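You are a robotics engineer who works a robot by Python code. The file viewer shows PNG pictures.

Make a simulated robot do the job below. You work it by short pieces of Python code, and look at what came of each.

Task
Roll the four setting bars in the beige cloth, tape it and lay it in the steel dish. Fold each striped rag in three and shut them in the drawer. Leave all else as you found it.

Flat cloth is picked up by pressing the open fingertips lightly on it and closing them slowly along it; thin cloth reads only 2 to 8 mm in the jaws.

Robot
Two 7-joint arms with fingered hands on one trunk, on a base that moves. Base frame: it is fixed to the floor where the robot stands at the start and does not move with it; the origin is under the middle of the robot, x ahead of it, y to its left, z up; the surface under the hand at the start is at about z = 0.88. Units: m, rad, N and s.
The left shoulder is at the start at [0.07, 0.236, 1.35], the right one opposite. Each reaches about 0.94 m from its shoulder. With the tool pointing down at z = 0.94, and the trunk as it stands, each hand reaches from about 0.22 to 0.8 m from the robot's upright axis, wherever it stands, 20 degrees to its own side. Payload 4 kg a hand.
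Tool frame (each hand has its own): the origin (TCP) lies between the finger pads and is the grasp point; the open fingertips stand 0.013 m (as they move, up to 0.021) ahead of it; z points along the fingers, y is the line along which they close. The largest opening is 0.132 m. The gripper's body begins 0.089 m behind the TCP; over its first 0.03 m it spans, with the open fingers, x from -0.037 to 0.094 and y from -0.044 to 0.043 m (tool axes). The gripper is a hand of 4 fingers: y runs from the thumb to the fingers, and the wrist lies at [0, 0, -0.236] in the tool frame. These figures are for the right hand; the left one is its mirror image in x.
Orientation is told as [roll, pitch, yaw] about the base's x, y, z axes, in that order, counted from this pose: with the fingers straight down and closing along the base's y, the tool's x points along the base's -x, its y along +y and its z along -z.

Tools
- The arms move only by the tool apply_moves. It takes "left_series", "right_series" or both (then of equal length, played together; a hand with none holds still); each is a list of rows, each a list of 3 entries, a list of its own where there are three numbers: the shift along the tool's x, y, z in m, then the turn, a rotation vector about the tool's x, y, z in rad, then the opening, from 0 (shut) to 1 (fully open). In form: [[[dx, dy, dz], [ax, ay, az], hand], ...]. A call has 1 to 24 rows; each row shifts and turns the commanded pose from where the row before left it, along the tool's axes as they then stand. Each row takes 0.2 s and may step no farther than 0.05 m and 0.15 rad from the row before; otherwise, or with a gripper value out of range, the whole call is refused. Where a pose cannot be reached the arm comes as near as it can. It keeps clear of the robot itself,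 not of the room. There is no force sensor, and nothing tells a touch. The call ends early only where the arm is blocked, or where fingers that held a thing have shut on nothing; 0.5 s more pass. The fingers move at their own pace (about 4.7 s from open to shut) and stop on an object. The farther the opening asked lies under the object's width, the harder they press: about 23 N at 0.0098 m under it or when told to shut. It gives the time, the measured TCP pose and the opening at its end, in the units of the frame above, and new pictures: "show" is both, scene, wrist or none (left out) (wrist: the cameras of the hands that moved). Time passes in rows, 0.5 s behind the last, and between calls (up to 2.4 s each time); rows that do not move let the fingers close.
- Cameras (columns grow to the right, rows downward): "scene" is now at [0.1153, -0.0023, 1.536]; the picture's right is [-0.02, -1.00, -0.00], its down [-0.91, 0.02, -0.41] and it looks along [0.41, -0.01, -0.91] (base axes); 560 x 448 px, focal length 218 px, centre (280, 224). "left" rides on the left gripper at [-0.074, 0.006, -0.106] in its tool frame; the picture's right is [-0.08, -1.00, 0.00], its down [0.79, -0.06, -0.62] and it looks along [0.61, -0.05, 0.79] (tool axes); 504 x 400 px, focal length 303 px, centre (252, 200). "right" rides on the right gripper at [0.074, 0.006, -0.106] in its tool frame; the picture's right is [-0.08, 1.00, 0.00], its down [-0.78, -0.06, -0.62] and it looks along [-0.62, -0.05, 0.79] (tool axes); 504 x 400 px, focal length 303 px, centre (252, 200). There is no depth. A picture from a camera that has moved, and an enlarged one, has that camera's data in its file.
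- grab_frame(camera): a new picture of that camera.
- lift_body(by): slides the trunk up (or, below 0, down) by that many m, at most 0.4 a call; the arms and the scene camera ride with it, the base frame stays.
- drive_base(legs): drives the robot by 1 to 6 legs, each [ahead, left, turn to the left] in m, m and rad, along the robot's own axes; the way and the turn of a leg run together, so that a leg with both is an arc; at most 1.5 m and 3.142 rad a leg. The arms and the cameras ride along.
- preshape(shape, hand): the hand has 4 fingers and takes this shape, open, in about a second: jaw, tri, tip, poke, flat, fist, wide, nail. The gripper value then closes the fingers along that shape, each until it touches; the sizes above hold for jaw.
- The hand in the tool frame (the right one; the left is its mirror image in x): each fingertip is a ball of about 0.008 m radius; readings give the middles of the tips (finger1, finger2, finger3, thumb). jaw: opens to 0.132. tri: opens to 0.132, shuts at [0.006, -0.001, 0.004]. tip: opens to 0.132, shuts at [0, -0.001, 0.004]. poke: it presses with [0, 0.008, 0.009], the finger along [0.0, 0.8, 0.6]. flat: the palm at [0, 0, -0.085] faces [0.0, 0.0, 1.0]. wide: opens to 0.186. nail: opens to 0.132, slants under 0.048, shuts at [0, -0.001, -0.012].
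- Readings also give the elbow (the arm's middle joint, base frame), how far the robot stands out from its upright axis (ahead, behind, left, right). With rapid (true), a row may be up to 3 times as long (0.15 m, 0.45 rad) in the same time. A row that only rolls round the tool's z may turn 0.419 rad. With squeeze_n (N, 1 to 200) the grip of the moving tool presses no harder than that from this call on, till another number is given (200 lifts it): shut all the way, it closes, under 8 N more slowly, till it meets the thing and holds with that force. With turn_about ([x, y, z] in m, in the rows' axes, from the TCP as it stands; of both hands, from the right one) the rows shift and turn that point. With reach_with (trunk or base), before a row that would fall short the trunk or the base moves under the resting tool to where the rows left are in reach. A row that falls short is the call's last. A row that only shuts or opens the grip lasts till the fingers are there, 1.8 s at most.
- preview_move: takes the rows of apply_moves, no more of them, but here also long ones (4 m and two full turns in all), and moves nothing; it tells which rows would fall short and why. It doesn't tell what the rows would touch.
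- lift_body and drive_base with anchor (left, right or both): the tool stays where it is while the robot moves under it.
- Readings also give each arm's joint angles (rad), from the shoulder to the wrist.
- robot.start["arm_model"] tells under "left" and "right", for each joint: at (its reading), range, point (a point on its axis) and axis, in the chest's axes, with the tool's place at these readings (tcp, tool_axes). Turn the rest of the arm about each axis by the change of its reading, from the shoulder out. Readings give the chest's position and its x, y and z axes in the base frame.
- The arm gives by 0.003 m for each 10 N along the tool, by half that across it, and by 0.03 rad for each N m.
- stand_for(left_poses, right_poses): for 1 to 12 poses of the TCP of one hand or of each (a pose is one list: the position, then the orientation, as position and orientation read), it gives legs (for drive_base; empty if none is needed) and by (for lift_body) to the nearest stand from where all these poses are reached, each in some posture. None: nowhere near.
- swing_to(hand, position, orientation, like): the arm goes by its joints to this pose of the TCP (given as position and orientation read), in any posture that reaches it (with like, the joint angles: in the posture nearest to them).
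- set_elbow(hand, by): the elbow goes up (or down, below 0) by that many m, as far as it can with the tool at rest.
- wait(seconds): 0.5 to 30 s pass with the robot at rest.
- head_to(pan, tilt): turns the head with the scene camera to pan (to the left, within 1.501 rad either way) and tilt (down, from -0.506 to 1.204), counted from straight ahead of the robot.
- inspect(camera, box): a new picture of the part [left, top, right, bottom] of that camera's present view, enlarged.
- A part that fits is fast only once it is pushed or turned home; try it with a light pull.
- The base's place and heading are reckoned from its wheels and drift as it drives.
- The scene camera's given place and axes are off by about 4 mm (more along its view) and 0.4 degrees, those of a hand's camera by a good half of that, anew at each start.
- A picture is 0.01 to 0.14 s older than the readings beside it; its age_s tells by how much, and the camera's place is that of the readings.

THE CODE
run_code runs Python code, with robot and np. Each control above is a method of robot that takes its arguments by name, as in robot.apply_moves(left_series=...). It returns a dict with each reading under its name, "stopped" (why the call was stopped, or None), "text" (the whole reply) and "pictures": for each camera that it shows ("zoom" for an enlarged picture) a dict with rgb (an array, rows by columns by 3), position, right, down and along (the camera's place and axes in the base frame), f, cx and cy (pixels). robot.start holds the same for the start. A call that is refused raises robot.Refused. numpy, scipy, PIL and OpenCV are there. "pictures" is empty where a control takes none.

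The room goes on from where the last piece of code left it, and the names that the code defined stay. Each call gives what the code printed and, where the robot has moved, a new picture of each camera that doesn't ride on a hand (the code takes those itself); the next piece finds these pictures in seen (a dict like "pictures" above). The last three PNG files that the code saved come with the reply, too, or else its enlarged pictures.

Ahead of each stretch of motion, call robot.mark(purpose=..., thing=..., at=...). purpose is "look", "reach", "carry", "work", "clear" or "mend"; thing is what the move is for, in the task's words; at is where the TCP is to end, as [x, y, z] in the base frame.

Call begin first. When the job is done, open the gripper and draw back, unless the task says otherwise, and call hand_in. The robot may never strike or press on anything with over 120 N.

Request:
begin()

```text
The code runs in /workdir/runs/start0.
t: 0.0
left_position: [0.4055, 0.0827, 1.1998]
left_orientation: [0.005, 0.004, 0.009]
left_opening: 0.1318
left_shape: jaw
left_fingertips: [[-0.0226, 0.0745, 0.0052], [0.0002, 0.0747, 0.0042], [0.023, 0.0741, 0.0053], [0.0002, -0.0761, 0.0043]]
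left_joint angles: [2.297, 0.454, -1.845, 2.145, -1.264, 0.574, -1.442]
left_elbow: [0.3189, 0.3601, 1.559]
right_position: [0.487, -0.2803, 1.0974]
right_orientation: [-0.007, 0.0, -0.003]
right_opening: 0.132
right_shape: jaw
right_fingertips: [[0.0236, 0.0735, 0.0049], [0.0, 0.0738, 0.0049], [-0.0231, 0.0738, 0.0054], [-0.0006, -0.074, 0.0041]]
right_joint angles: [-0.843, 2.372, 0.773, 2.005, -1.143, 0.344, 1.108]
right_elbow: [0.2819, -0.4621, 1.5089]
trunk travel left (down, up): [-0.829, 0.111]
robot x, y, heading: [0.0019, -0.0002, -0.008]
stands out: [0.54, 0.29, 0.43, 0.55]
chest position: [0.0045, -0.0009, 1.3494]
chest axes: [[1.0, 0.0, -0.0033], [0.0, 1.0, 0.0007], [0.0033, -0.0007, 1.0]]
head pan, tilt: [-0.023, 1.147]
at 0 s; pictures: scene
```

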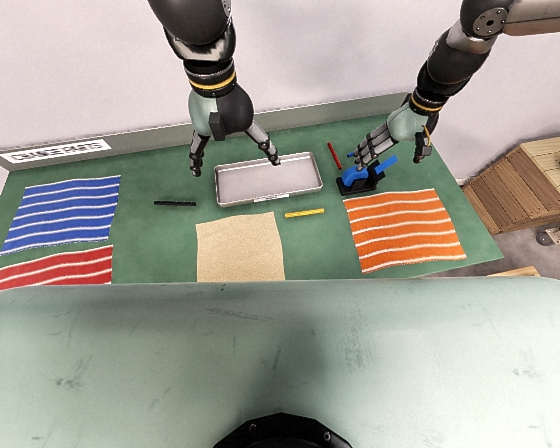

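```python
import numpy as np, json
from PIL import Image
s=robot.start
print({k:(v if k not in('pictures','text') else '...') for k,v in s.items()})
p=s['pictures']['scene']
print({k:v for k,v in p.items() if k!='rgb'})
def save(p,name,scale=1):
    im=Image.fromarray(np.asarray(p['rgb']).astype('uint8'))
    if scale!=1: im=im.resize((int(im.width*scale),int(im.height*scale)),Image.LANCZOS)
    im.save(name)
r=robot.inspect(camera='scene',box=[0,90,280,314]); save(r['pictures']['zoom'],'a.png')
print(r['text'])
r=robot.inspect(camera='scene',box=[270,90,550,314]); save(r['pictures']['zoom'],'b.png')
r=robot.inspect(camera='scene',box=[140,120,420,330]); save(r['pictures']['zoom'],'c.png')
print(r['pictures']['zoom']['rgb'].shape)
```

```text
{'stopped': None, 'text': '...', 't': 0.0, 'left_position': [0.4055, 0.0827, 1.1998], 'left_orientation': [0.005, 0.004, 0.009], 'left_opening': 0.1318, 'left_shape': 'jaw', 'left_fingertips': [[-0.0226, 0.0745, 0.0052], [0.0002, 0.0747, 0.0042], [0.023, 0.0741, 0.0053], [0.0002, -0.0761, 0.0043]], 'left_joint angles': [2.297, 0.454, -1.845, 2.145, -1.264, 0.574, -1.442], 'left_elbow': [0.3189, 0.3601, 1.559], 'right_position': [0.487, -0.2803, 1.0974], 'right_orientation': [-0.007, 0.0, -0.003], 'right_opening': 0.132, 'right_shape': 'jaw', 'right_fingertips': [[0.0236, 0.0735, 0.0049], [0.0, 0.0738, 0.0049], [-0.0231, 0.0738, 0.0054], [-0.0006, -0.074, 0.0041]], 'right_joint angles': [-0.843, 2.372, 0.773, 2.005, -1.143, 0.344, 1.108], 'right_elbow': [0.2819, -0.4621, 1.5089], 'trunk travel left (down, up)': [-0.829, 0.111], 'robot x, y, heading': [0.0019, -0.0002, -0.008], 'stands out': [0.54, 0.29, 0.43, 0.55], 'chest position': [0.0045, -0.0009, 1.3494], 'chest axes': [[1.0, 0.0, -0.0033], [0.0, 1.0, 0.0007], [0.0033, -0.0007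, 1.0]], 'head pan, tilt': [-0.023, 1.147], 'pictures': '...', 'arm_model': {'left': {'at': [2.2965, 0.45326, -1.84481, 2.14536, -1.26292, 0.57386, -1.44234], 'range': [[-1.15192, 2.96706], [-0.40143, 2.56563], [-2.56563, 2.56563], [0.03491, 2.51327], [-1.46608, 1.46608], [-2.00713, 2.00713], [-3.00197, 3.00197]], 'point': [[0.0656, 0.1632, 0.0004], [0.0656, 0.2364, 0.0003], [0.1354, 0.2821, 0.0627], [0.314, 0.3615, 0.2107], [0.3544, 0.088, 0.1554], [0.3969, 0.0832, 0.0897], [0.3972, 0.0835, 0.0347]], 'axis': [[0.0, -1.0, 0.0007], [-0.6661, 0.0005, 0.7459], [-0.6706, -0.4383, -0.5986], [0.5528, 0.2428, -0.7971], [-0.8317, 0.1024, -0.5456], [0.119, 0.9929, 0.0049], [-0.0038, -0.0045, 1.0]], 'slides': [False, False, False, False, False, False, False], 'tcp': [0.3978, 0.0843, -0.1467], 'tool_axes': [[-1.0, -0.0091, -0.0038], [-0.0092, 0.9999, 0.0045], [0.0038, 0.0045, -1.0]]}, 'right': {'at': [-0.84299, 2.3712, 0.77248, 2.00626, -1.14389, 0.34418, 1.10863], 'range': [[-1.15192, 2.96706], [-0.40143, 2.56563], [-2.56563, 2.56563], [0.03491, 2.51327], [-1.46608, 1.46608], [-2.00713, 2.00713], [-3.00197, 3.00197]], 'point': [[0.0656, -0.1614, 0.0006], [0.0656, -0.2346, 0.0007], [0.1212, -0.3071, 0.0506], [0.2775, -0.4607, 0.1607], [0.4541, -0.2644, 0.0618], [0.4783, -0.2769, -0.0118], [0.4787, -0.2773, -0.0668]], 'axis': [[0.0, -1.0, 0.0007], [-0.6677, 0.0005, 0.7444], [0.5342, -0.6961, 0.4796], [-0.0947, 0.5145, 0.8523], [0.8387, -0.42, 0.3467], [0.449, 0.8935, -0.0037], [0.0072, -0.0077, -0.9999]], 'slides': [False, False, False, False, False, False, False], 'tcp': [0.48, -0.2787, -0.2481], 'tool_axes': [[-1.0, 0.0033, -0.0072], [0.0034, 1.0, -0.0077], [0.0072, -0.0077, -0.9999]]}}}
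{'position': array([ 0.1153, -0.0023,  1.536 ]), 'right': array([-2.180e-02, -9.998e-01, -6.000e-04]), 'down': array([-0.9128,  0.0202, -0.408 ]), 'along': array([ 0.4079, -0.0084, -0.913 ]), 'f': 217.6, 'cx': 280.0, 'cy': 224.0, 'age_s': 0.025}
2.00 times; it has an f, cx and cy of its own
(448, 560, 3)
at 0 s; pictures: a.png, b.png, c.png
```

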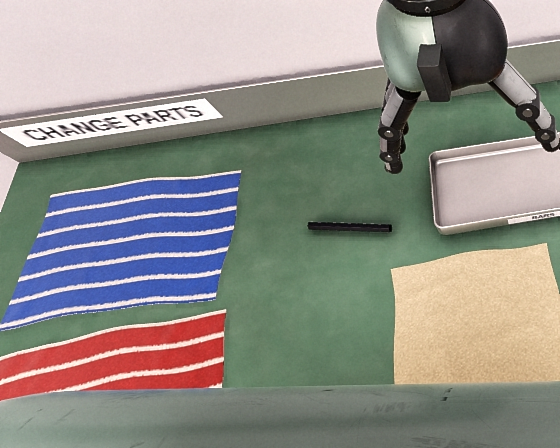

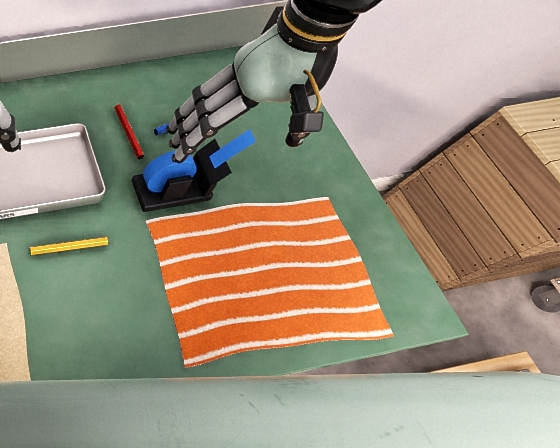

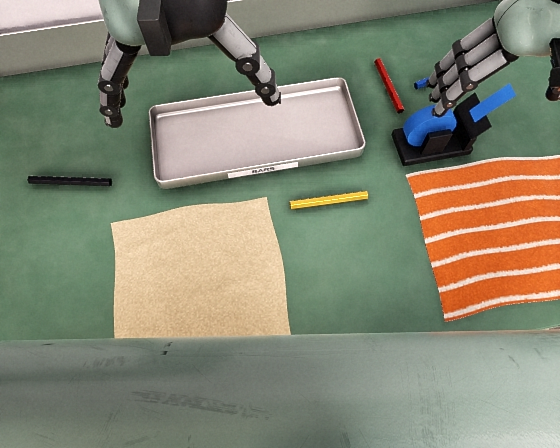

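```python
L=robot.grab_frame(camera='left'); R=robot.grab_frame(camera='right')
print(L['text']); 
pl=L['pictures']['left']; pr=R['pictures']['right']
save(pl,'a.png',2); save(pr,'b.png',2)
for p in (pl,pr): print({k:v for k,v in p.items() if k!='rgb'})
r=robot.inspect(camera='scene',box=[310,125,410,205]); save(r['pictures']['zoom'],'c.png',1.5)
```

```text
taken
{'position': array([0.48  , 0.0886, 1.305 ]), 'right': array([ 0.0862, -0.9962, -0.0057]), 'down': array([-0.7821, -0.0712,  0.6191]), 'along': array([-0.6172, -0.049 , -0.7853]), 'f': 303.3, 'cx': 252.0, 'cy': 200.0, 'age_s': 0.054}
{'position': array([ 0.4134, -0.2738,  1.2037]), 'right': array([ 0.0812,  0.9967, -0.0069]), 'down': array([ 0.7849, -0.0597,  0.6168]), 'along': array([ 0.6143, -0.0555, -0.7871]), 'f': 303.3, 'cx': 252.0, 'cy': 200.0, 'age_s': 0.053}
at 0 s; pictures: a.png, b.png, c.png
```

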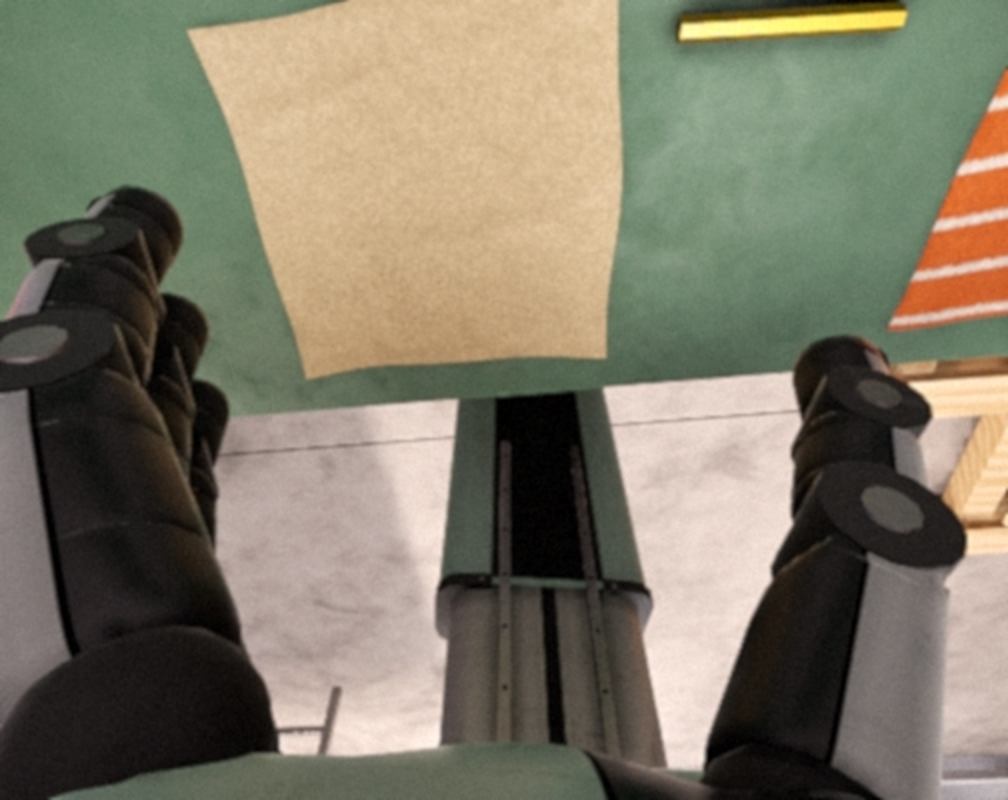

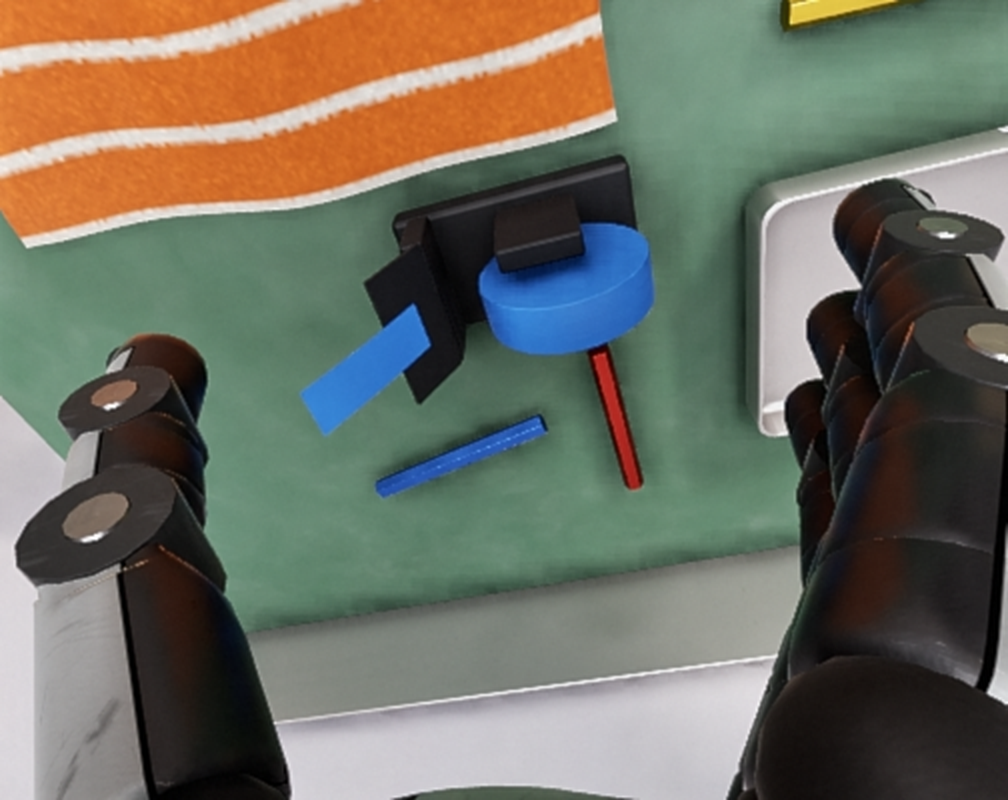

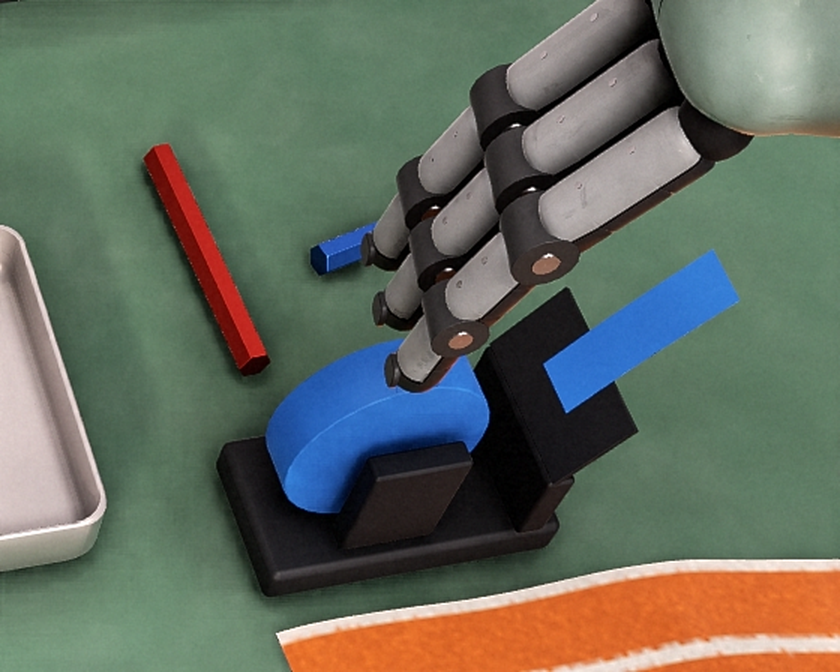

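```python
from scipy.spatial.transform import Rotation as Rot
def ray(p,u,v):
    d=np.array(p['along'])+np.array(p['right'])*(u-p['cx'])/p['f']+np.array(p['down'])*(v-p['cy'])/p['f']
    return np.array(p['position']),d/np.linalg.norm(d)
def hit(p,u,v,z=0.88):
    o,d=ray(p,u,v); return o+d*(z-o[2])/d[2]
def proj(p,X):
    X=np.array(X)-np.array(p['position']); zz=X@np.array(p['along'])
    return np.array([p['cx']+p['f']*(X@np.array(p['right']))/zz, p['cy']+p['f']*(X@np.array(p['down']))/zz])
def tri(obs):
    A=np.zeros((3,3));b=np.zeros(3)
    for p,u,v in obs:
        o,d=ray(p,u,v);M=np.eye(3)-np.outer(d,d);A+=M;b+=M@o
    X=np.linalg.solve(A,b)
    err=[np.linalg.norm(np.cross(X-ray(p,u,v)[0],ray(p,u,v)[1])) for p,u,v in obs]
    return X,np.round(err,4)
np.set_printoptions(precision=4,suppress=True)
ps=robot.start['pictures']['scene']
for n,uv in dict(beige_fl=(195.5,224),beige_fr=(273.5,211),blue1=(120.5,175.5),blue2=(25,188),blue3=(108,238.5),blue4=(0,254),red1=(113,245),or1=(343,199.5),or2=(434,188.5),or3=(467,258),or4=(362,273.5),benchR=(504,257.5),dish1=(215,164),dish2=(313,152),dish3=(323,186),dish4=(219,206),black1=(154,203),black2=(196,204),y1=(285,215),y2=(324,210.5),r1=(329,143),r2=(340.5,168)).items():
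    print(n,hit(ps,*uv))
print('left cam')
for n,uv in dict(fl=(188,31),nl=(306,378),nr=(606,358),e1=(230,415),e2=(790,372),y1=(680,30),y2=(906,15),or4=(890,329)).items():
    print(n,hit(pl,uv[0]/2,uv[1]/2))
print('right cam')
for n,uv in dict(or1=(616,120),or2=(26,245),y2=(785,15),r1=(633,486),b1=(378,490),b2=(545,422)).items():
    print(n,hit(pr,uv[0]/2,uv[1]/2))
print(tri([(ps,195.5,224),(pl,94,15.5)]))
print(tri([(ps,362,273.5),(pl,445,164.5)]))
print(tri([(ps,343,199.5),(pr,308,60)]))
print(tri([(ps,434,188.5),(pr,13,122.5)]))
```

```text
beige_fl [0.4145 0.2707 0.88  ]
beige_fr [0.4572 0.0127 0.88  ]
blue1 [0.6162 0.5725 0.88  ]
blue2 [0.5691 0.8984 0.88  ]
blue3 [0.3696 0.5445 0.88  ]
blue4 [0.3254 0.8653 0.88  ]
red1 [0.3472 0.522  0.88  ]
or1 [ 0.4968 -0.2293  0.88  ]
or2 [ 0.5347 -0.5595  0.88  ]
or3 [ 0.2808 -0.5826  0.88  ]
or4 [ 0.2405 -0.2505  0.88  ]
benchR [ 0.2799 -0.6973  0.88  ]
dish1 [0.6613 0.231  0.88  ]
dish2 [ 0.711  -0.1428  0.88  ]
dish3 [ 0.554  -0.1655  0.88  ]
dish4 [0.4806 0.1993 0.88  ]
black1 [0.4974 0.4248 0.88  ]
black2 [0.4902 0.2793 0.88  ]
y1 [ 0.4412 -0.0259  0.88  ]
y2 [ 0.4553 -0.1588  0.88  ]
r1 [ 0.7554 -0.21    0.88  ]
r2 [ 0.6322 -0.239   0.88  ]
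left cam
fl [0.4117 0.2768 0.88  ]
nl [0.1546 0.2356 0.88  ]
nr [ 0.1988 -0.0199  0.88  ]
e1 [0.1059 0.3097 0.88  ]
e2 [ 0.1987 -0.1797  0.88  ]
y1 [ 0.438  -0.0189  0.88  ]
y2 [ 0.4571 -0.1501  0.88  ]
or4 [ 0.2477 -0.2442  0.88  ]
right cam
or1 [ 0.4939 -0.2267  0.88  ]
or2 [ 0.5339 -0.5583  0.88  ]
y2 [ 0.4555 -0.1522  0.88  ]
r1 [ 0.7564 -0.2055  0.88  ]
b1 [ 0.7463 -0.4004  0.88  ]
b2 [ 0.6876 -0.2697  0.88  ]
(array([0.4126, 0.2714, 0.8855]), array([0.0027, 0.0027]))
(array([ 0.2421, -0.2536,  0.8693]), array([0.0009, 0.0009]))
(array([ 0.4928, -0.2274,  0.8862]), array([0.0004, 0.0004]))
(array([ 0.5336, -0.5577,  0.8814]), array([0.0004, 0.0004]))
at 0 s; pictures: none, as the robot has not moved
```

```python
robot.mark(purpose="look",thing="drawer and striped rags",at=[0.4055,0.0827,1.1998])
r=robot.head_to(pan=0.95,tilt=0.95)
psl=r['pictures']['scene']; save(psl,'a.png',2)
print(r['text'])
```

```text
t: 1.6
left_position: [0.4059, 0.0829, 1.2001]
left_orientation: [0.007, 0.004, 0.009]
left_opening: 0.1318
left_shape: jaw
left_fingertips: [[-0.0226, 0.0745, 0.0052], [0.0002, 0.0747, 0.0042], [0.023, 0.0741, 0.0053], [0.0002, -0.0761, 0.0043]]
left_joint angles: [2.297, 0.452, -1.845, 2.143, -1.264, 0.576, -1.445]
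left_elbow: [0.3189, 0.3601, 1.559]
right_position: [0.4873, -0.28, 1.0974]
right_orientation: [-0.005, 0.0, -0.004]
right_opening: 0.132
right_shape: jaw
right_fingertips: [[0.0236, 0.0735, 0.0049], [0.0, 0.0738, 0.0049], [-0.0231, 0.0738, 0.0054], [-0.0006, -0.074, 0.0041]]
right_joint angles: [-0.843, 2.372, 0.773, 2.004, -1.143, 0.346, 1.108]
right_elbow: [0.2829, -0.461, 1.5087]
trunk travel left (down, up): [-0.829, 0.111]
robot x, y, heading: [0.0019, -0.0002, -0.008]
stands out: [0.54, 0.29, 0.43, 0.55]
chest position: [0.0046, -0.0009, 1.3494]
chest axes: [[1.0, 0.0, -0.0033], [0.0, 1.0, 0.0007], [0.0033, -0.0007, 1.0]]
head pan, tilt: [0.946, 0.949]
at 2 s; pictures: scene, a.png
```

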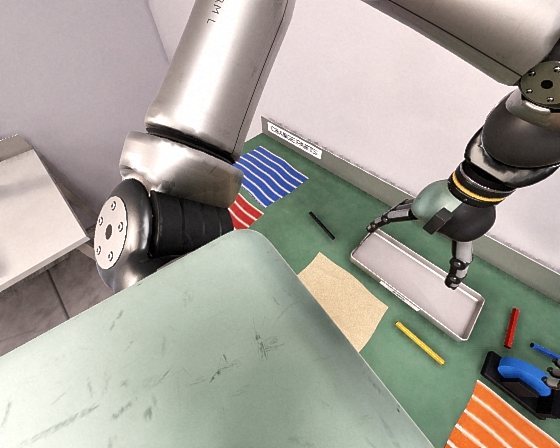

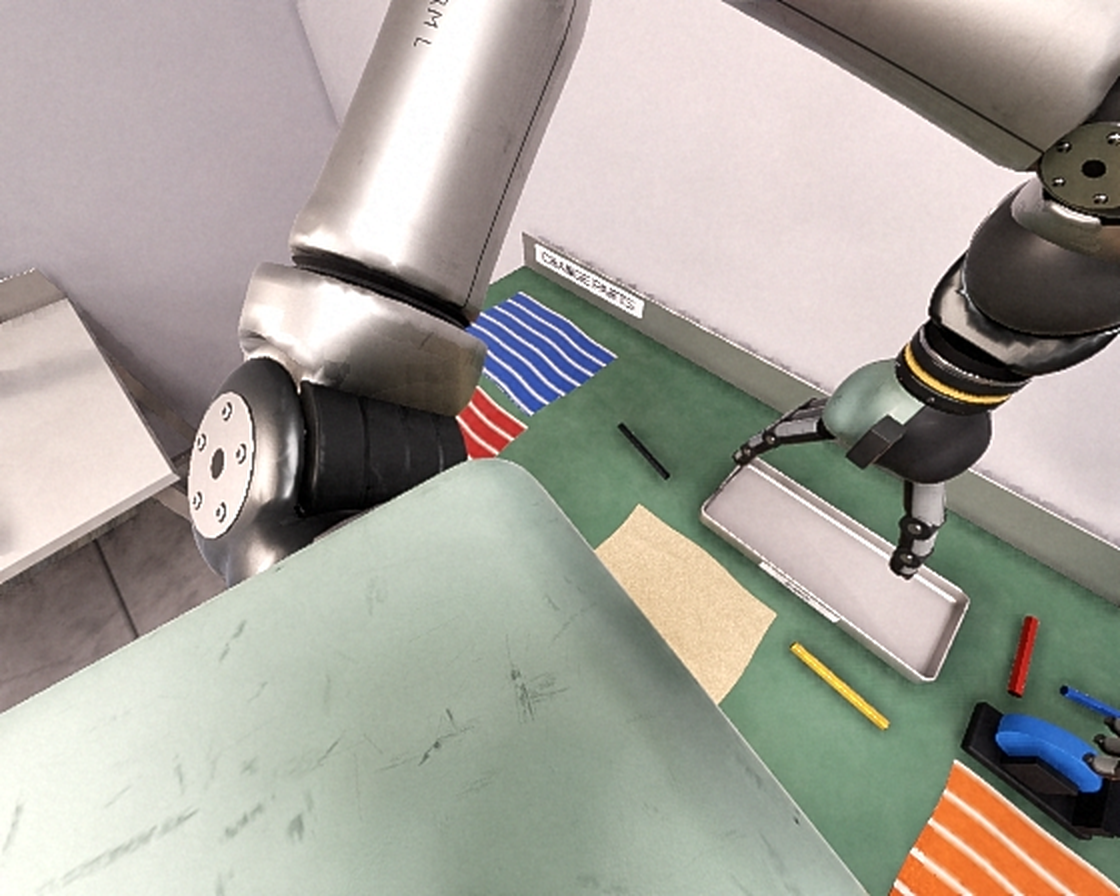

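```python
def zoom(cam,box,name=None,scale=1.6):
    r=robot.inspect(camera=cam,box=[int(b) for b in box]); p=r['pictures']['zoom']
    if name: save(p,name,scale)
    return p
z1=zoom('right',[130,90,340,257],'a.png',2)
z2=zoom('scene',[380,305,470,377],'b.png',2)
z3=zoom('scene',[280,190,355,250],'c.png',2)
for z in (z1,z2,z3): print(z['f'],z['cx'],z['cy'],z['rgb'].shape)
```

```text
726.6 292.7 263.5 (400, 504, 3)
1353.7 -622.2 -504.0 (448, 560, 3)
1624.4 0.0 253.9 (448, 560, 3)
at 2 s; pictures: a.png, b.png, c.png
```

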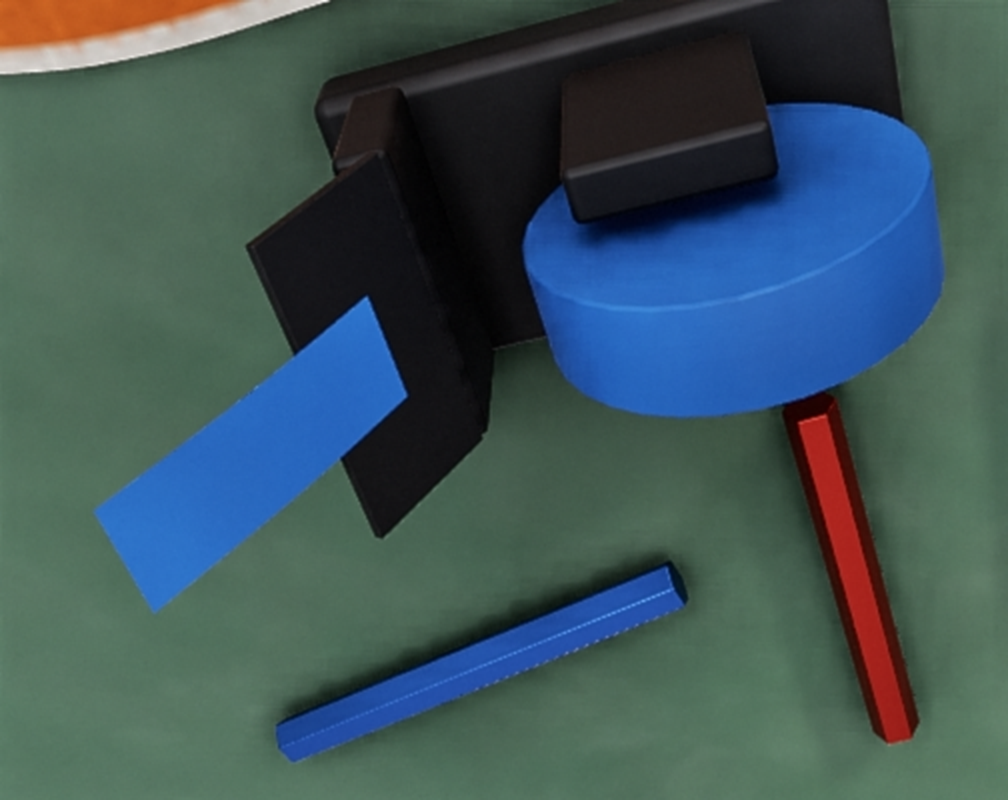

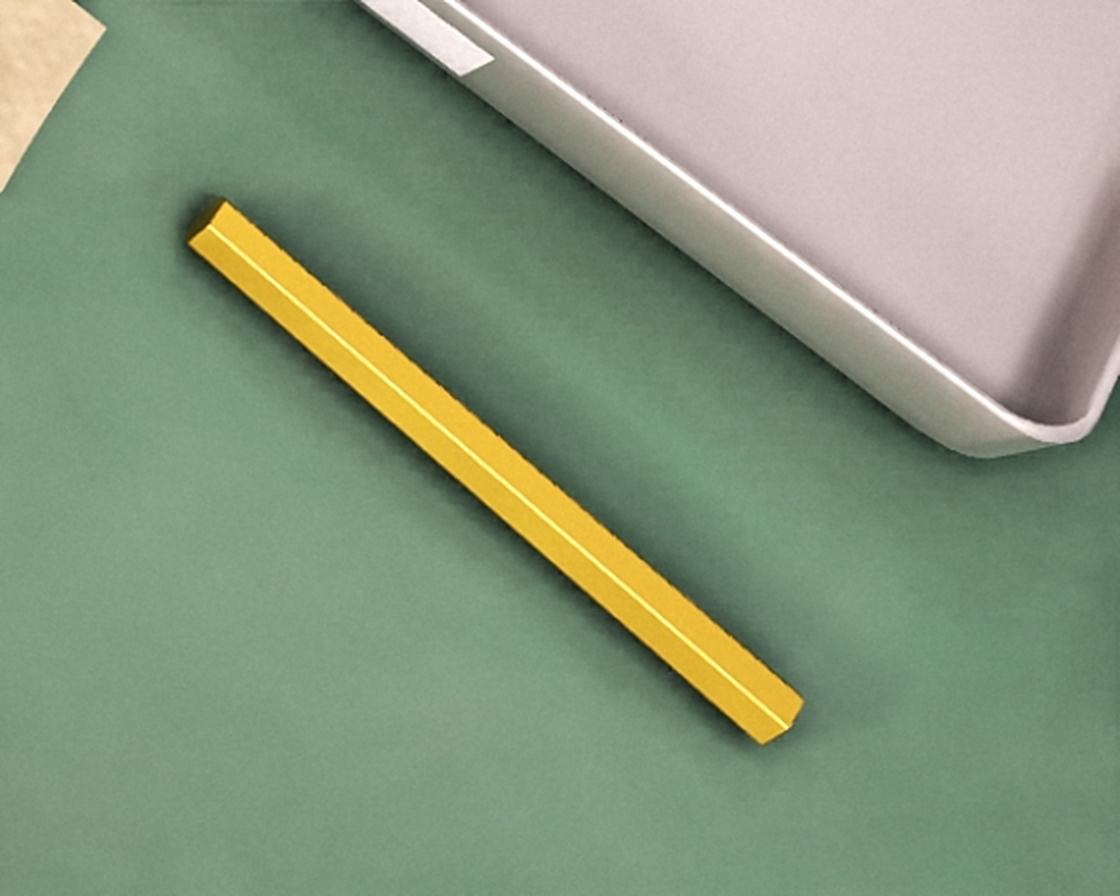

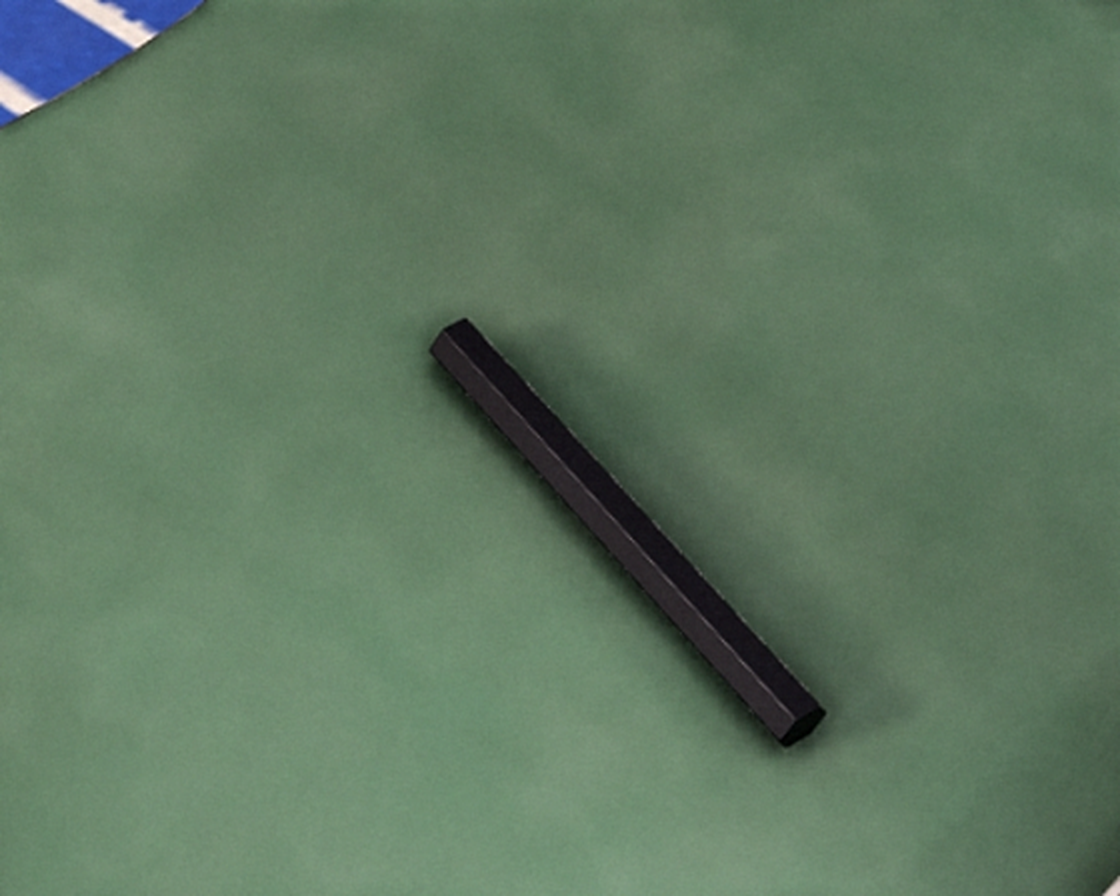

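```python
Z=0.88
def H(p,u,v,z=0.88,s=2): return hit(p,u/s,v/s,z)
# top face corners
yl=[H(z2,227,201,.891),H(z2,208,224,.891),H(z2,803,701,.891),H(z2,790,727,.891)]
bk=[H(z3,465,318,.891),H(z3,447,330,.891),H(z3,807,699,.891),H(z3,780,729,.891)]
rd=[H(z1,798,422,.891),H(z1,829,415,.891),H(z1,886,743,.891),H(z1,911,740,.891)]
for n,q in (('y',yl),('k',bk),('r',rd)):
    a=(q[0]+q[1])/2;b=(q[2]+q[3])/2
    print(n,a,b,'mid',(a+b)/2,'len',np.linalg.norm(a-b),'w',np.linalg.norm(q[0]-q[1]),np.linalg.norm(q[2]-q[3]),'ang',np.degrees(np.arctan2(*(b-a)[[1,0]])))
z4=zoom('scene',[470,295,560,367],'a.png',2)
z5=zoom('scene',[470,345,560,417],'b.png',2)
z6=zoom('scene',[340,215,500,343],'c.png',2)
```

```text
y [ 0.4403 -0.027   0.891 ] [ 0.4564 -0.1564  0.891 ] mid [ 0.4484 -0.0917  0.891 ] len 0.13037457502707472 w 0.0075346844334214505 0.00645856789680363 ang -82.93868405691522
k [0.5007 0.419  0.891 ] [0.4885 0.2813 0.891 ] mid [0.4946 0.3502 0.891 ] len 0.1382906795803464 w 0.006374441910307644 0.011312044792948292 ang -95.06892538743634
r [ 0.6265 -0.2339  0.891 ] [ 0.7484 -0.206   0.891 ] mid [ 0.6875 -0.22    0.891 ] len 0.12508580895755186 w 0.008079845995890395 0.007641584265505931 ang 12.887601128547962
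at 2 s; pictures: a.png, b.png, c.png
```

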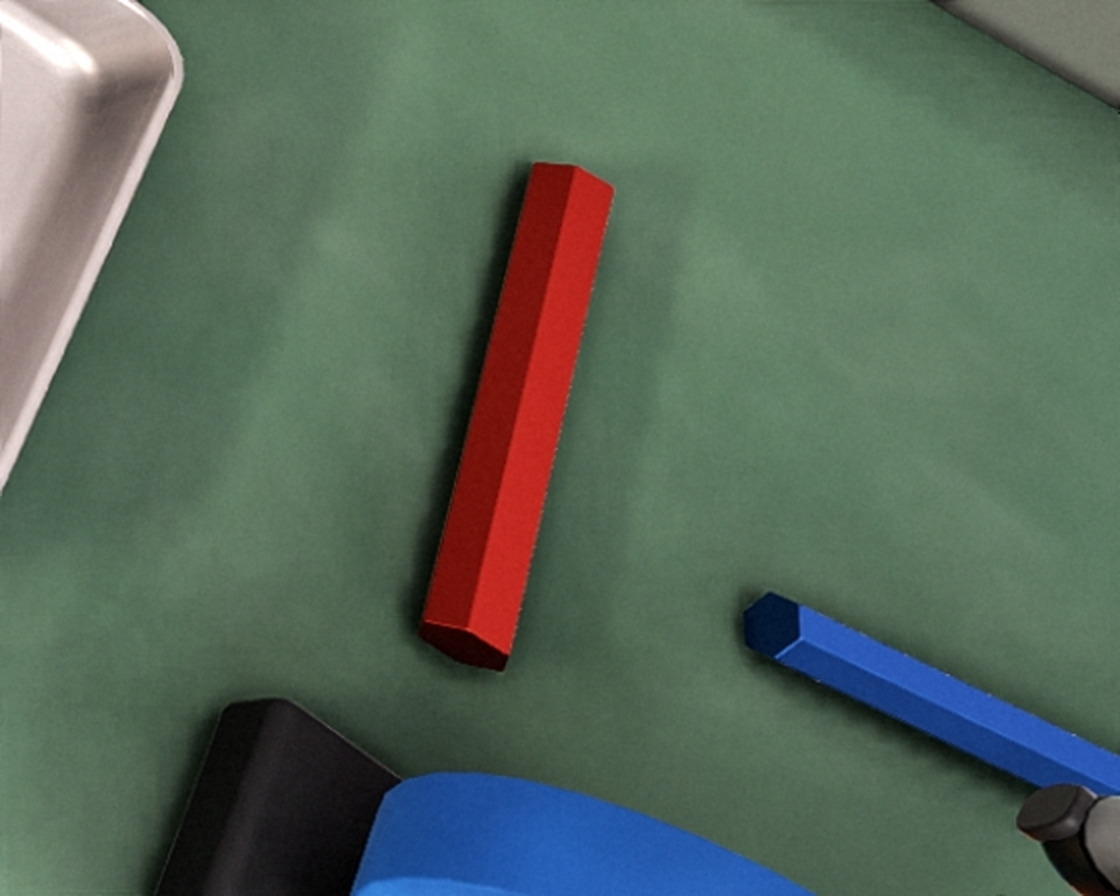

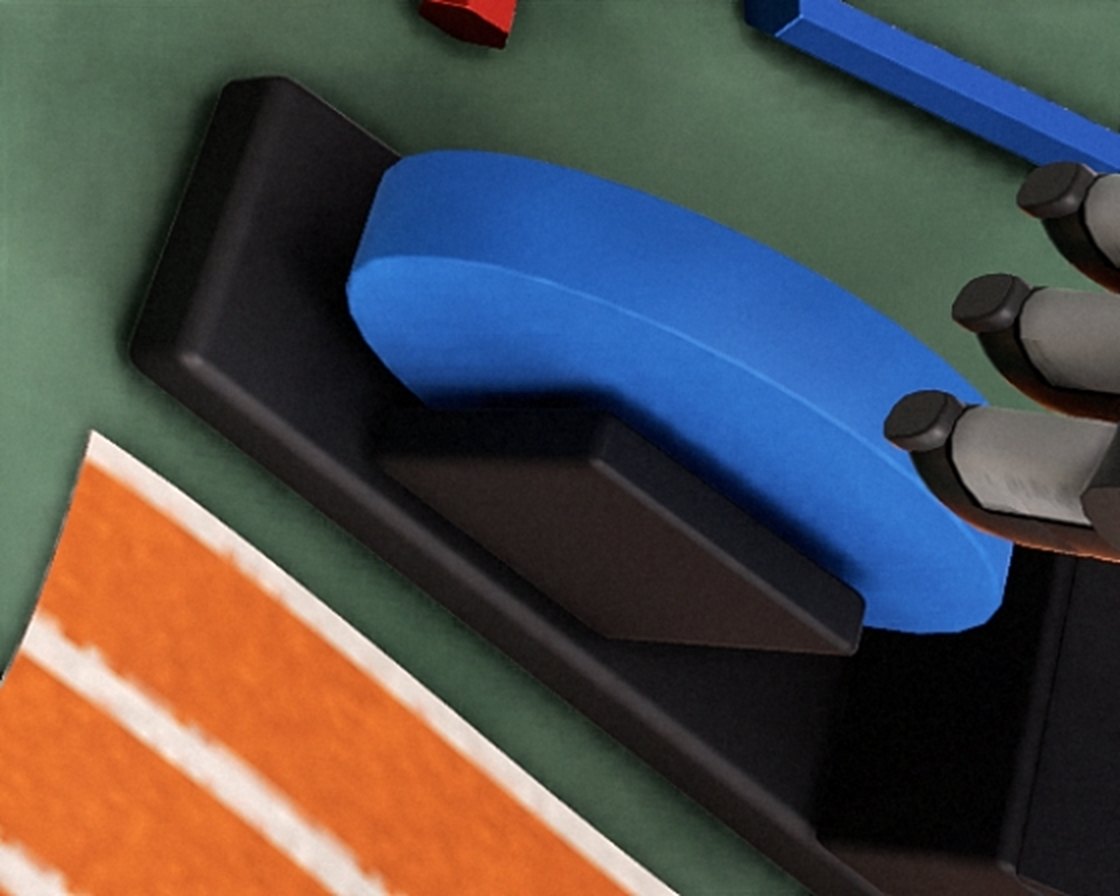

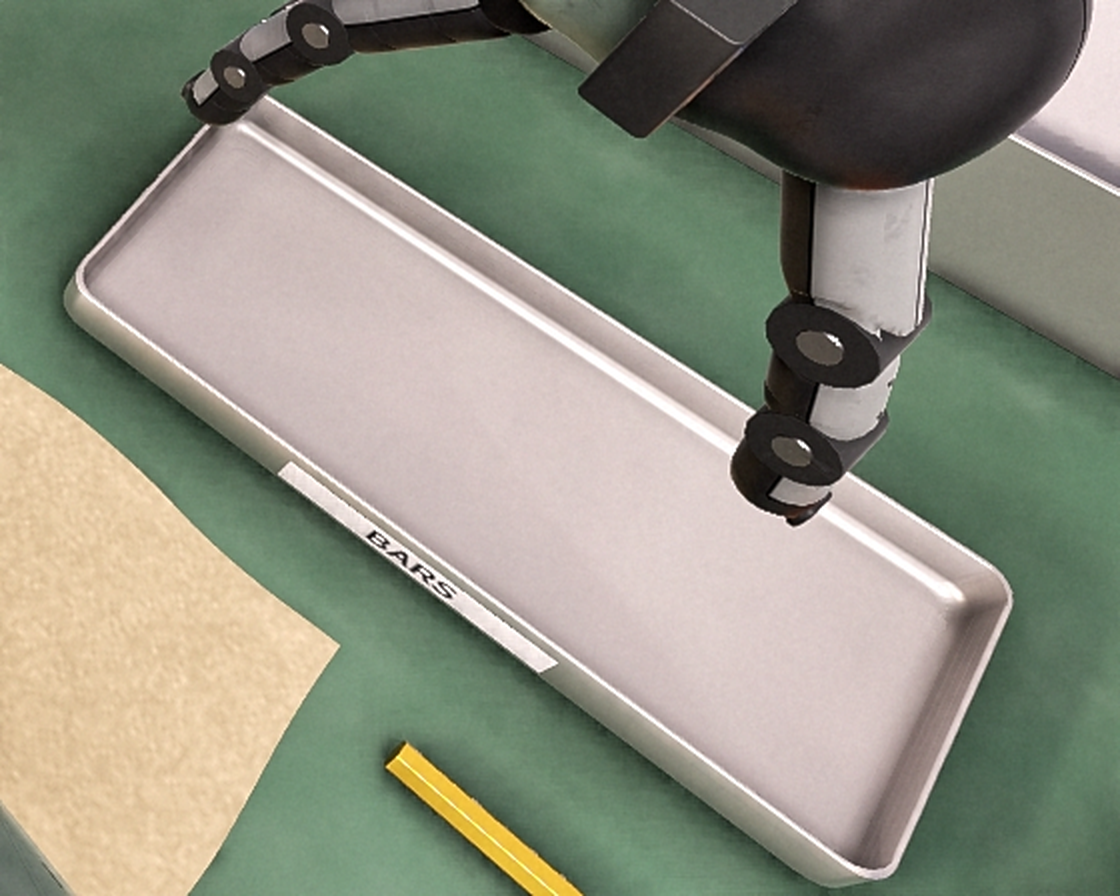

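```python
def S0(u,v): return (ps,310+u/8.4,125+v/8.4)
def Zp(p,u,v,s=2): return (p,u/s,v/s)
T=[]
for a,b in (((566,412),(368,296)),((543,364),(407,395)),((712,250),(155,612)),((739,298),(95,511))):
    X,e=tri([S0(*a),Zp(z1,*b)]);T.append(X);print(X,e)
T=np.array(T); print('w',np.linalg.norm(T[0]-T[1]),np.linalg.norm(T[2]-T[3]),'len',np.linalg.norm(T[1]-T[2]),np.linalg.norm(T[0]-T[3]))
# plate corners
for a,b in (((637,431),(247,245)),((568,289),(382,538)),((553,483),(380,152))):
    print('plate',*tri([S0(*a),Zp(z1,*b)]))
# red bar
print('red',tri([Zp(z4,577,166),Zp(z1,911,740)]),tri([Zp(z4,613,187),Zp(z1,886,743)]),tri([Zp(z4,468,628),Zp(z1,829,415)]),tri([Zp(z4,509,655),Zp(z1,798,422)]))
print('blue',tri([Zp(z4,799,604),Zp(z1,679,607)]),tri([Zp(z4,799,641),Zp(z1,676,593)]))
print([H(z1,*q,.889) for q in((670,566),(686,600),(278,724),(292,762))])
print('dish',[H(z6,*q,.905) for q in((72,283),(245,90),(1020,588),(885,880))],[H(z6,*q,.88) for q in((62,310),(835,892))])
print('cloth fr',H(z6,339,646))
```

```text
[ 0.5472 -0.3287  0.9546] [0.0008 0.0008]
[ 0.5705 -0.3246  0.9544] [0.0007 0.0007]
[ 0.571  -0.3615  1.0172] [0.0007 0.0007]
[ 0.5494 -0.3661  1.0166] [0.0007 0.0007]
w 0.023579638232241042 0.02204267012625129 len 0.07280614029067775 0.07241420299665921
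plate [ 0.5279 -0.3458  0.9681] [0.001 0.001]
plate [ 0.5912 -0.3309  0.974 ] [0.001 0.001]
plate [ 0.524  -0.3243  0.9408] [0.001 0.001]
red (array([ 0.7451, -0.2031,  0.8953]), array([0.0011, 0.0011])) (array([ 0.7475, -0.2104,  0.8941]), array([0.0014, 0.0014])) (array([ 0.6221, -0.2307,  0.8976]), array([0.0008, 0.0008])) (array([ 0.6243, -0.2383,  0.8968]), array([0.0008, 0.0008]))
blue (array([ 0.6868, -0.2712,  0.894 ]), array([0.0008, 0.0008])) (array([ 0.676 , -0.2718,  0.8989]), array([0.0002, 0.0002]))
[array([ 0.6746, -0.273 ,  0.889 ]), array([ 0.6876, -0.269 ,  0.889 ]), array([ 0.7285, -0.3963,  0.889 ]), array([ 0.7457, -0.3955,  0.889 ])]
dish [array([0.4782, 0.1938, 0.905 ]), array([0.6311, 0.2192, 0.905 ]), array([ 0.6935, -0.136 ,  0.905 ]), array([ 0.5415, -0.1595,  0.905 ])] [array([0.4784, 0.1917, 0.88  ]), array([ 0.539 , -0.1588,  0.88  ])]
cloth fr [0.4585 0.0128 0.88  ]
at 2 s; pictures: none, as the robot has not moved
```

```python
from scipy.spatial.transform import Slerp
from scipy.interpolate import PchipInterpolator
R0=np.diag([-1.,1,-1])
def Rof(o): return Rot.from_euler('xyz',o).as_matrix()@R0
def ori(R): return Rot.from_matrix(R@R0.T).as_euler('xyz')
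def Ryaw(deg,tilt=0,lean=0):
    # tilt: about the tool's x, lean: about the tool's y (deg)
    return Rof([0,0,np.radians(deg)])@Rot.from_euler('x',tilt,degrees=True).as_matrix()@Rot.from_euler('y',lean,degrees=True).as_matrix()
last=dict(r)  if 'left_position' in r else None
CMD={}
def sync(res,hands=('left','right'),keep_open=True):
    for h in hands:
        o=CMD[h][2] if (h in CMD and keep_open) else min(1,res[h+'_opening']/0.132)
        CMD[h]=[np.array(res[h+'_position'],float),Rof(res[h+'_orientation']),o]
last=r; sync(last)
def torows(h,poses):
    p,R,_=CMD[h]; rows=[]
    for q,Q,o in poses:
        rows.append([(R.T@(q-p)).tolist(),Rot.from_matrix(R.T@Q).as_rotvec().tolist(),float(np.clip(o,0,1))]); p,R=q,Q
    return rows
def path(h,wps,n=None,vmax=0.045,wmax=0.14,ease=True,start=None):
    """wps: list of (pos,R,open[m or None]); smooth path through them"""
    p0,Rr,o0=start if start is not None else CMD[h]
    P=[np.array(p0)];Rs=[Rr];O=[o0]
    for w in wps:
        P.append(np.array(w[0],float) if w[0] is not None else P[-1]);Rs.append(w[1] if w[1] is not None else Rs[-1]);O.append(w[2]/0.132 if len(w)>2 and w[2] is not None else O[-1])
    d=[max(np.linalg.norm(P[i+1]-P[i])/vmax,Rot.from_matrix(Rs[i].T@Rs[i+1]).magnitude()/wmax,0.3) for i in range(len(P)-1)]
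    for i,w in enumerate(wps):
        if len(w)>3: d[i]=max(d[i],w[3])
    t=np.r_[0,np.cumsum(d)]
    fp=PchipInterpolator(t,np.array(P));fr=Slerp(t,Rot.from_matrix(np.array(Rs)))
    N=n or int(np.ceil(t[-1]))+(1 if ease else 0)
    while True:
        w=np.ones(N)
        if ease and N>=4: w[0]=0.55;w[-1]=0.45
        s=np.clip(np.cumsum(w)/w.sum()*t[-1],0,t[-1])
        out=[(fp(x),fr(x).as_matrix(),O[min(len(O)-1,int(np.searchsorted(t,x-1e-9)))]) for x in s]
        pp=[P[0]]+[a[0] for a in out];rr=[Rs[0]]+[a[1] for a in out]
        ok=all(np.linalg.norm(pp[i+1]-pp[i])<0.0495 and Rot.from_matrix(rr[i].T@rr[i+1]).magnitude()<0.149 for i in range(N))
        if ok or n: return out
        N+=1
def brief(res,hands=('left','right')):
    if res.get('stopped'): print('STOPPED',res['stopped'])
    for h in hands:
        p=np.array(res[h+'_position']);e=p-CMD[h][0]
        print(h,'pos',p,'err mm',np.round(e*1000,1),'ori',np.round(np.degrees(res[h+'_orientation']),1),'open',res[h+'_opening'],'\n   tips',res[h+'_fingertips'],'\n   q',res[h+'_joint angles'],'elb',res[h+'_elbow'])
    print('t',res['t'],'chest',res['chest position'],'base',res['robot x, y, heading'])
def play(left=None,right=None,show=None,quiet=False,**kw):
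    global last
    seq={h:list(s) for h,s in (('left',left),('right',right)) if s is not None}
    N=max(len(s) for s in seq.values())
    for h,s in seq.items(): s+= [s[-1]]*(N-len(s))
    k=int(np.ceil(N/24));m=int(np.ceil(N/k))
    for i in range(0,N,m):
        args={h+'_series':torows(h,s[i:i+m]) for h,s in seq.items()}
        if show and i+m>=N: args['show']=show
        res=robot.apply_moves(**args,**kw); last=res
        for h,s in seq.items(): CMD[h]=list(s[min(N,i+m)-1])
        if res.get('stopped') or 'short' in res['text']:
            print(res['text']); break
    if not quiet: brief(res,tuple(seq))
    return res
def go(left=None,right=None,show=None,vmax=0.045,wmax=0.14,**kw):
    W={h:w for h,w in (('left',left),('right',right)) if w is not None}
    N=max(len(path(h,w,vmax=vmax,wmax=wmax)) for h,w in W.items())
    S={h:path(h,w,n=N,vmax=vmax,wmax=wmax) for h,w in W.items()}
    return play(S.get('left'),S.get('right'),show=show,**kw)
def prev(left=None,right=None):
    args={}
    for h,w in (('left',left),('right',right)):
        if w is not None: args[h+'_series']=torows(h,[(np.array(a[0],float),a[1],0.3) for a in w])
    print(robot.preview_move(**args)['text'])
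last=robot.start
CMD={}
sync({'left_position':[0.4059,0.0829,1.2001],'left_orientation':[0.007,0.004,0.009],'left_opening':0.132,'right_position':[0.4873,-0.28,1.0974],'right_orientation':[-0.005,0,-0.004],'right_opening':0.132})
prev(right=[([0.686,-0.22,0.96],Ryaw(13)),([0.686,-0.22,0.893],Ryaw(13)),([0.686,-0.22,1.0],Ryaw(13)),([0.36,0.134,0.96],Ryaw(99)),([0.36,0.134,0.895],Ryaw(99)),([0.5,-0.1,1.06],Ryaw(105)),([0.709,-0.333,1.06],Ryaw(114)),([0.709,-0.333,0.893],Ryaw(114))])
prev(left=[([0.495,0.35,0.96],Ryaw(85)),([0.495,0.35,0.893],Ryaw(85)),([0.36,0.134,0.895],Ryaw(99))])
prev(right=[([0.686,-0.22,0.96],Ryaw(13)),([0.686,-0.22,0.893],Ryaw(13))])
```

```text
right hand would fall short: row 1, 2, 3, 4, 5, 6, 7, 8 (row 1: joint 1, 2 at its end (1 is at the shoulder); short by 0.135 m and 0.122 rad; another posture of the arm reaches the last pose; with reach_with the robot looks for a place from which the rows are in reach)
right fingertips at the last pose, as now bent (base frame): [[0.65, -0.384, 0.889], [0.641, -0.363, 0.889], [0.631, -0.342, 0.889], [0.777, -0.302, 0.89]]
every row is in reach
left fingertips at the last pose, as now bent (base frame): [[0.283, 0.145, 0.89], [0.286, 0.123, 0.89], [0.29, 0.1, 0.89], [0.434, 0.146, 0.891]]
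right hand would fall short: row 1, 2 (row 1: joint 1, 2 at its end (1 is at the shoulder); short by 0.135 m and 0.122 rad; another posture of the arm reaches the last pose; with reach_with the robot looks for a place from which the rows are in reach)
right fingertips at the last pose, as now bent (base frame): [[0.646, -0.153, 0.889], [0.668, -0.148, 0.889], [0.691, -0.142, 0.889], [0.702, -0.293, 0.89]]
at 2 s; pictures: scene
```

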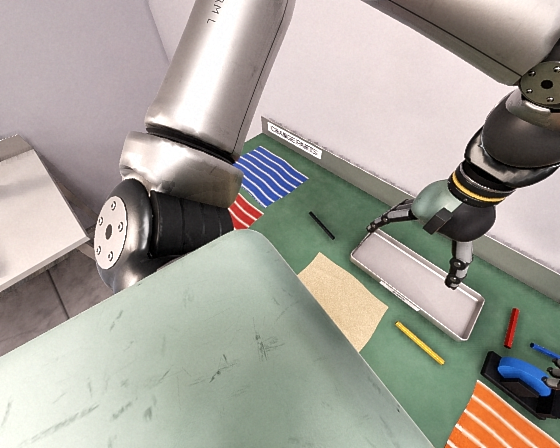

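```python
from scipy.optimize import least_squares
AM=robot.start['arm_model']
def fk_chest(h,q,pts=False):
    m=AM[h];R=np.eye(3);t=np.zeros(3);P=[]
    for i in range(7):
        a=np.array(m['axis'][i]);a/=np.linalg.norm(a);c=np.array(m['point'][i])
        P.append(R@c+t)
        Ri=Rot.from_rotvec(a*(q[i]-m['at'][i])).as_matrix()
        t=R@(c-Ri@c)+t;R=R@Ri
    p=R@np.array(m['tcp'])+t;Q=R@np.array(m['tool_axes']).T
    return (p,Q,np.array(P)) if pts else (p,Q)
def chest(res=None):
    res=res or last
    return np.array(res['chest position']),np.array(res['chest axes']).T
def fk(h,q,ch=None,pts=False):
    c,C=ch or chest();o=fk_chest(h,q,True)
    return (C@o[0]+c,C@o[1],o[2]@C.T+c) if pts else (C@o[0]+c,C@o[1])
def ik(h,p,R,q0,ch=None,w=0.002):
    rg=np.array(AM[h]['range']);q0=np.clip(q0,rg[:,0]+.021,rg[:,1]-.021)
    def f(q):
        a,A=fk(h,q,ch);return np.r_[a-p,0.3*Rot.from_matrix(R.T@A).as_rotvec(),w*(q-q0)]
    s=least_squares(f,q0,bounds=(rg[:,0]+.02,rg[:,1]-.02),max_nfev=60)
    return s.x,np.linalg.norm(s.fun[:6])
def margin(h,q):
    rg=np.array(AM[h]['range']);return np.minimum(q-rg[:,0],rg[:,1]-q)
def allik(h,p,R,n=30,ch=None,seed=0):
    rs=np.random.RandomState(seed);rg=np.array(AM[h]['range']);out=[]
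    for i in range(n):
        q,e=ik(h,np.array(p),R,rs.uniform(rg[:,0],rg[:,1]),ch,w=0.0005)
        if e<0.002: out.append(q)
    return sorted(out,key=lambda q:-margin(h,q).min())
for h in('left','right'): print(fk(h,last[h+'_joint angles'])[0],last[h+'_position'])
for nm,p,R in (('red',[0.686,-0.22,0.893],Ryaw(13)),('place',[0.36,0.134,0.895],Ryaw(99)),('blue',[0.709,-0.333,0.893],Ryaw(114))):
    print(nm)
    for q in allik('right',p,R,24)[:10]: print(np.round(q,2),round(margin('right',q).min(),2),fk('right',q,pts=True)[2][3])
```

```text
[0.4021 0.0839 1.2017] [0.4055, 0.0827, 1.1998]
[ 0.4844 -0.2791  1.0998] [0.487, -0.2803, 1.0974]
red
[ 0.81  0.02  0.11  0.83 -0.75 -1.67 -1.14] 0.34 [ 0.3436 -0.2448  1.1336]
[ 0.75 -0.01  0.06  0.93 -0.38 -1.7  -1.46] 0.31 [ 0.3307 -0.2348  1.118 ]
[ 0.74 -0.02 -0.07  0.95  0.26 -1.7  -1.98] 0.31 [ 0.3282 -0.2253  1.1154]
[ 0.74 -0.01  0.02  0.96 -0.2  -1.7  -1.61] 0.31 [ 0.3276 -0.2318  1.1146]
[ 1.45 -0.2   2.08  0.55  1.17  0.37  2.45] 0.2 [ 0.4115 -0.1929  1.293 ]
[ 1.11  0.15 -0.37  0.38 -1.28 -1.16 -0.5 ] 0.18 [ 0.3918 -0.2756  1.2212]
[ 1.38  0.11 -1.84  0.37 -1.29  0.2   0.09] 0.18 [ 0.411  -0.2441  1.2768]
[ 1.37  0.09 -1.78  0.31 -1.31  0.15  0.03] 0.16 [ 0.4105 -0.2364  1.2738]
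[ 1.23  0.13 -0.75  0.23 -1.32 -0.8  -0.38] 0.15 [ 0.4047 -0.2609  1.2549]
[ 1.36 -0.11  1.74  0.23  1.32  0.13  2.76] 0.14 [ 0.4099 -0.2281  1.2715]
place
[ 0.12 -0.28 -0.77  1.67 -0.29 -1.97 -2.22] 0.04 [ 0.1312 -0.1199  1.0264]
[ 0.25 -0.17 -1.01  1.67  0.31 -1.97 -2.57] 0.04 [ 0.169  -0.1491  1.0266]
[ 0.08 -0.34 -0.68  1.66 -0.54 -1.99 -2.08] 0.02 [ 0.1201 -0.1025  1.0312]
[ 1.77 -0.38 -2.23  1.62 -0.83  0.15  0.27] 0.02 [ 0.3811 -0.0834  1.3914]
[ 0.08 -0.34 -0.67  1.65 -0.55 -1.99 -2.08] 0.02 [ 0.1197 -0.1017  1.0315]
[ 0.08 -0.34 -0.67  1.65 -0.55 -1.99 -2.08] 0.02 [ 0.1197 -0.1017  1.0315]
[ 0.08 -0.34 -0.67  1.65 -0.55 -1.99 -2.07] 0.02 [ 0.1197 -0.1016  1.0315]
[ 0.08 -0.34 -0.67  1.65 -0.55 -1.99 -2.08] 0.02 [ 0.1197 -0.1016  1.0315]
[ 1.28 -0.18 -1.73  1.49 -1.45 -0.28 -0.05] 0.02 [ 0.3907 -0.1423  1.2489]
blue
[ 0.89  0.09  0.07  0.69  0.31 -1.58  2.3 ] 0.42 [ 0.3586 -0.2691  1.1567]
[ 0.89  0.09  0.07  0.69  0.29 -1.58  2.32] 0.42 [ 0.3582 -0.2695  1.1562]
[ 1.04  0.03  0.14  0.42  0.79 -1.42  1.83] 0.39 [ 0.3855 -0.2515  1.2019]
[ 1.03  0.23  0.    0.42 -0.8  -1.41 -2.97] 0.03 [ 0.3765 -0.3147  1.2033]
[ 1.03  0.23  0.01  0.42 -0.8  -1.42 -2.97] 0.03 [ 0.3763 -0.3145  1.2026]
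[ 1.03  0.23  0.01  0.43 -0.79 -1.42 -2.98] 0.02 [ 0.3756 -0.3141  1.2011]
[ 1.24  0.05  0.36  0.05  0.86 -1.14  1.74] 0.02 [ 0.4075 -0.2646  1.2664]
[ 1.24  0.05  0.36  0.05  0.86 -1.14  1.74] 0.02 [ 0.4075 -0.2646  1.2664]
at 2 s; pictures: none, as the robot has not moved
```

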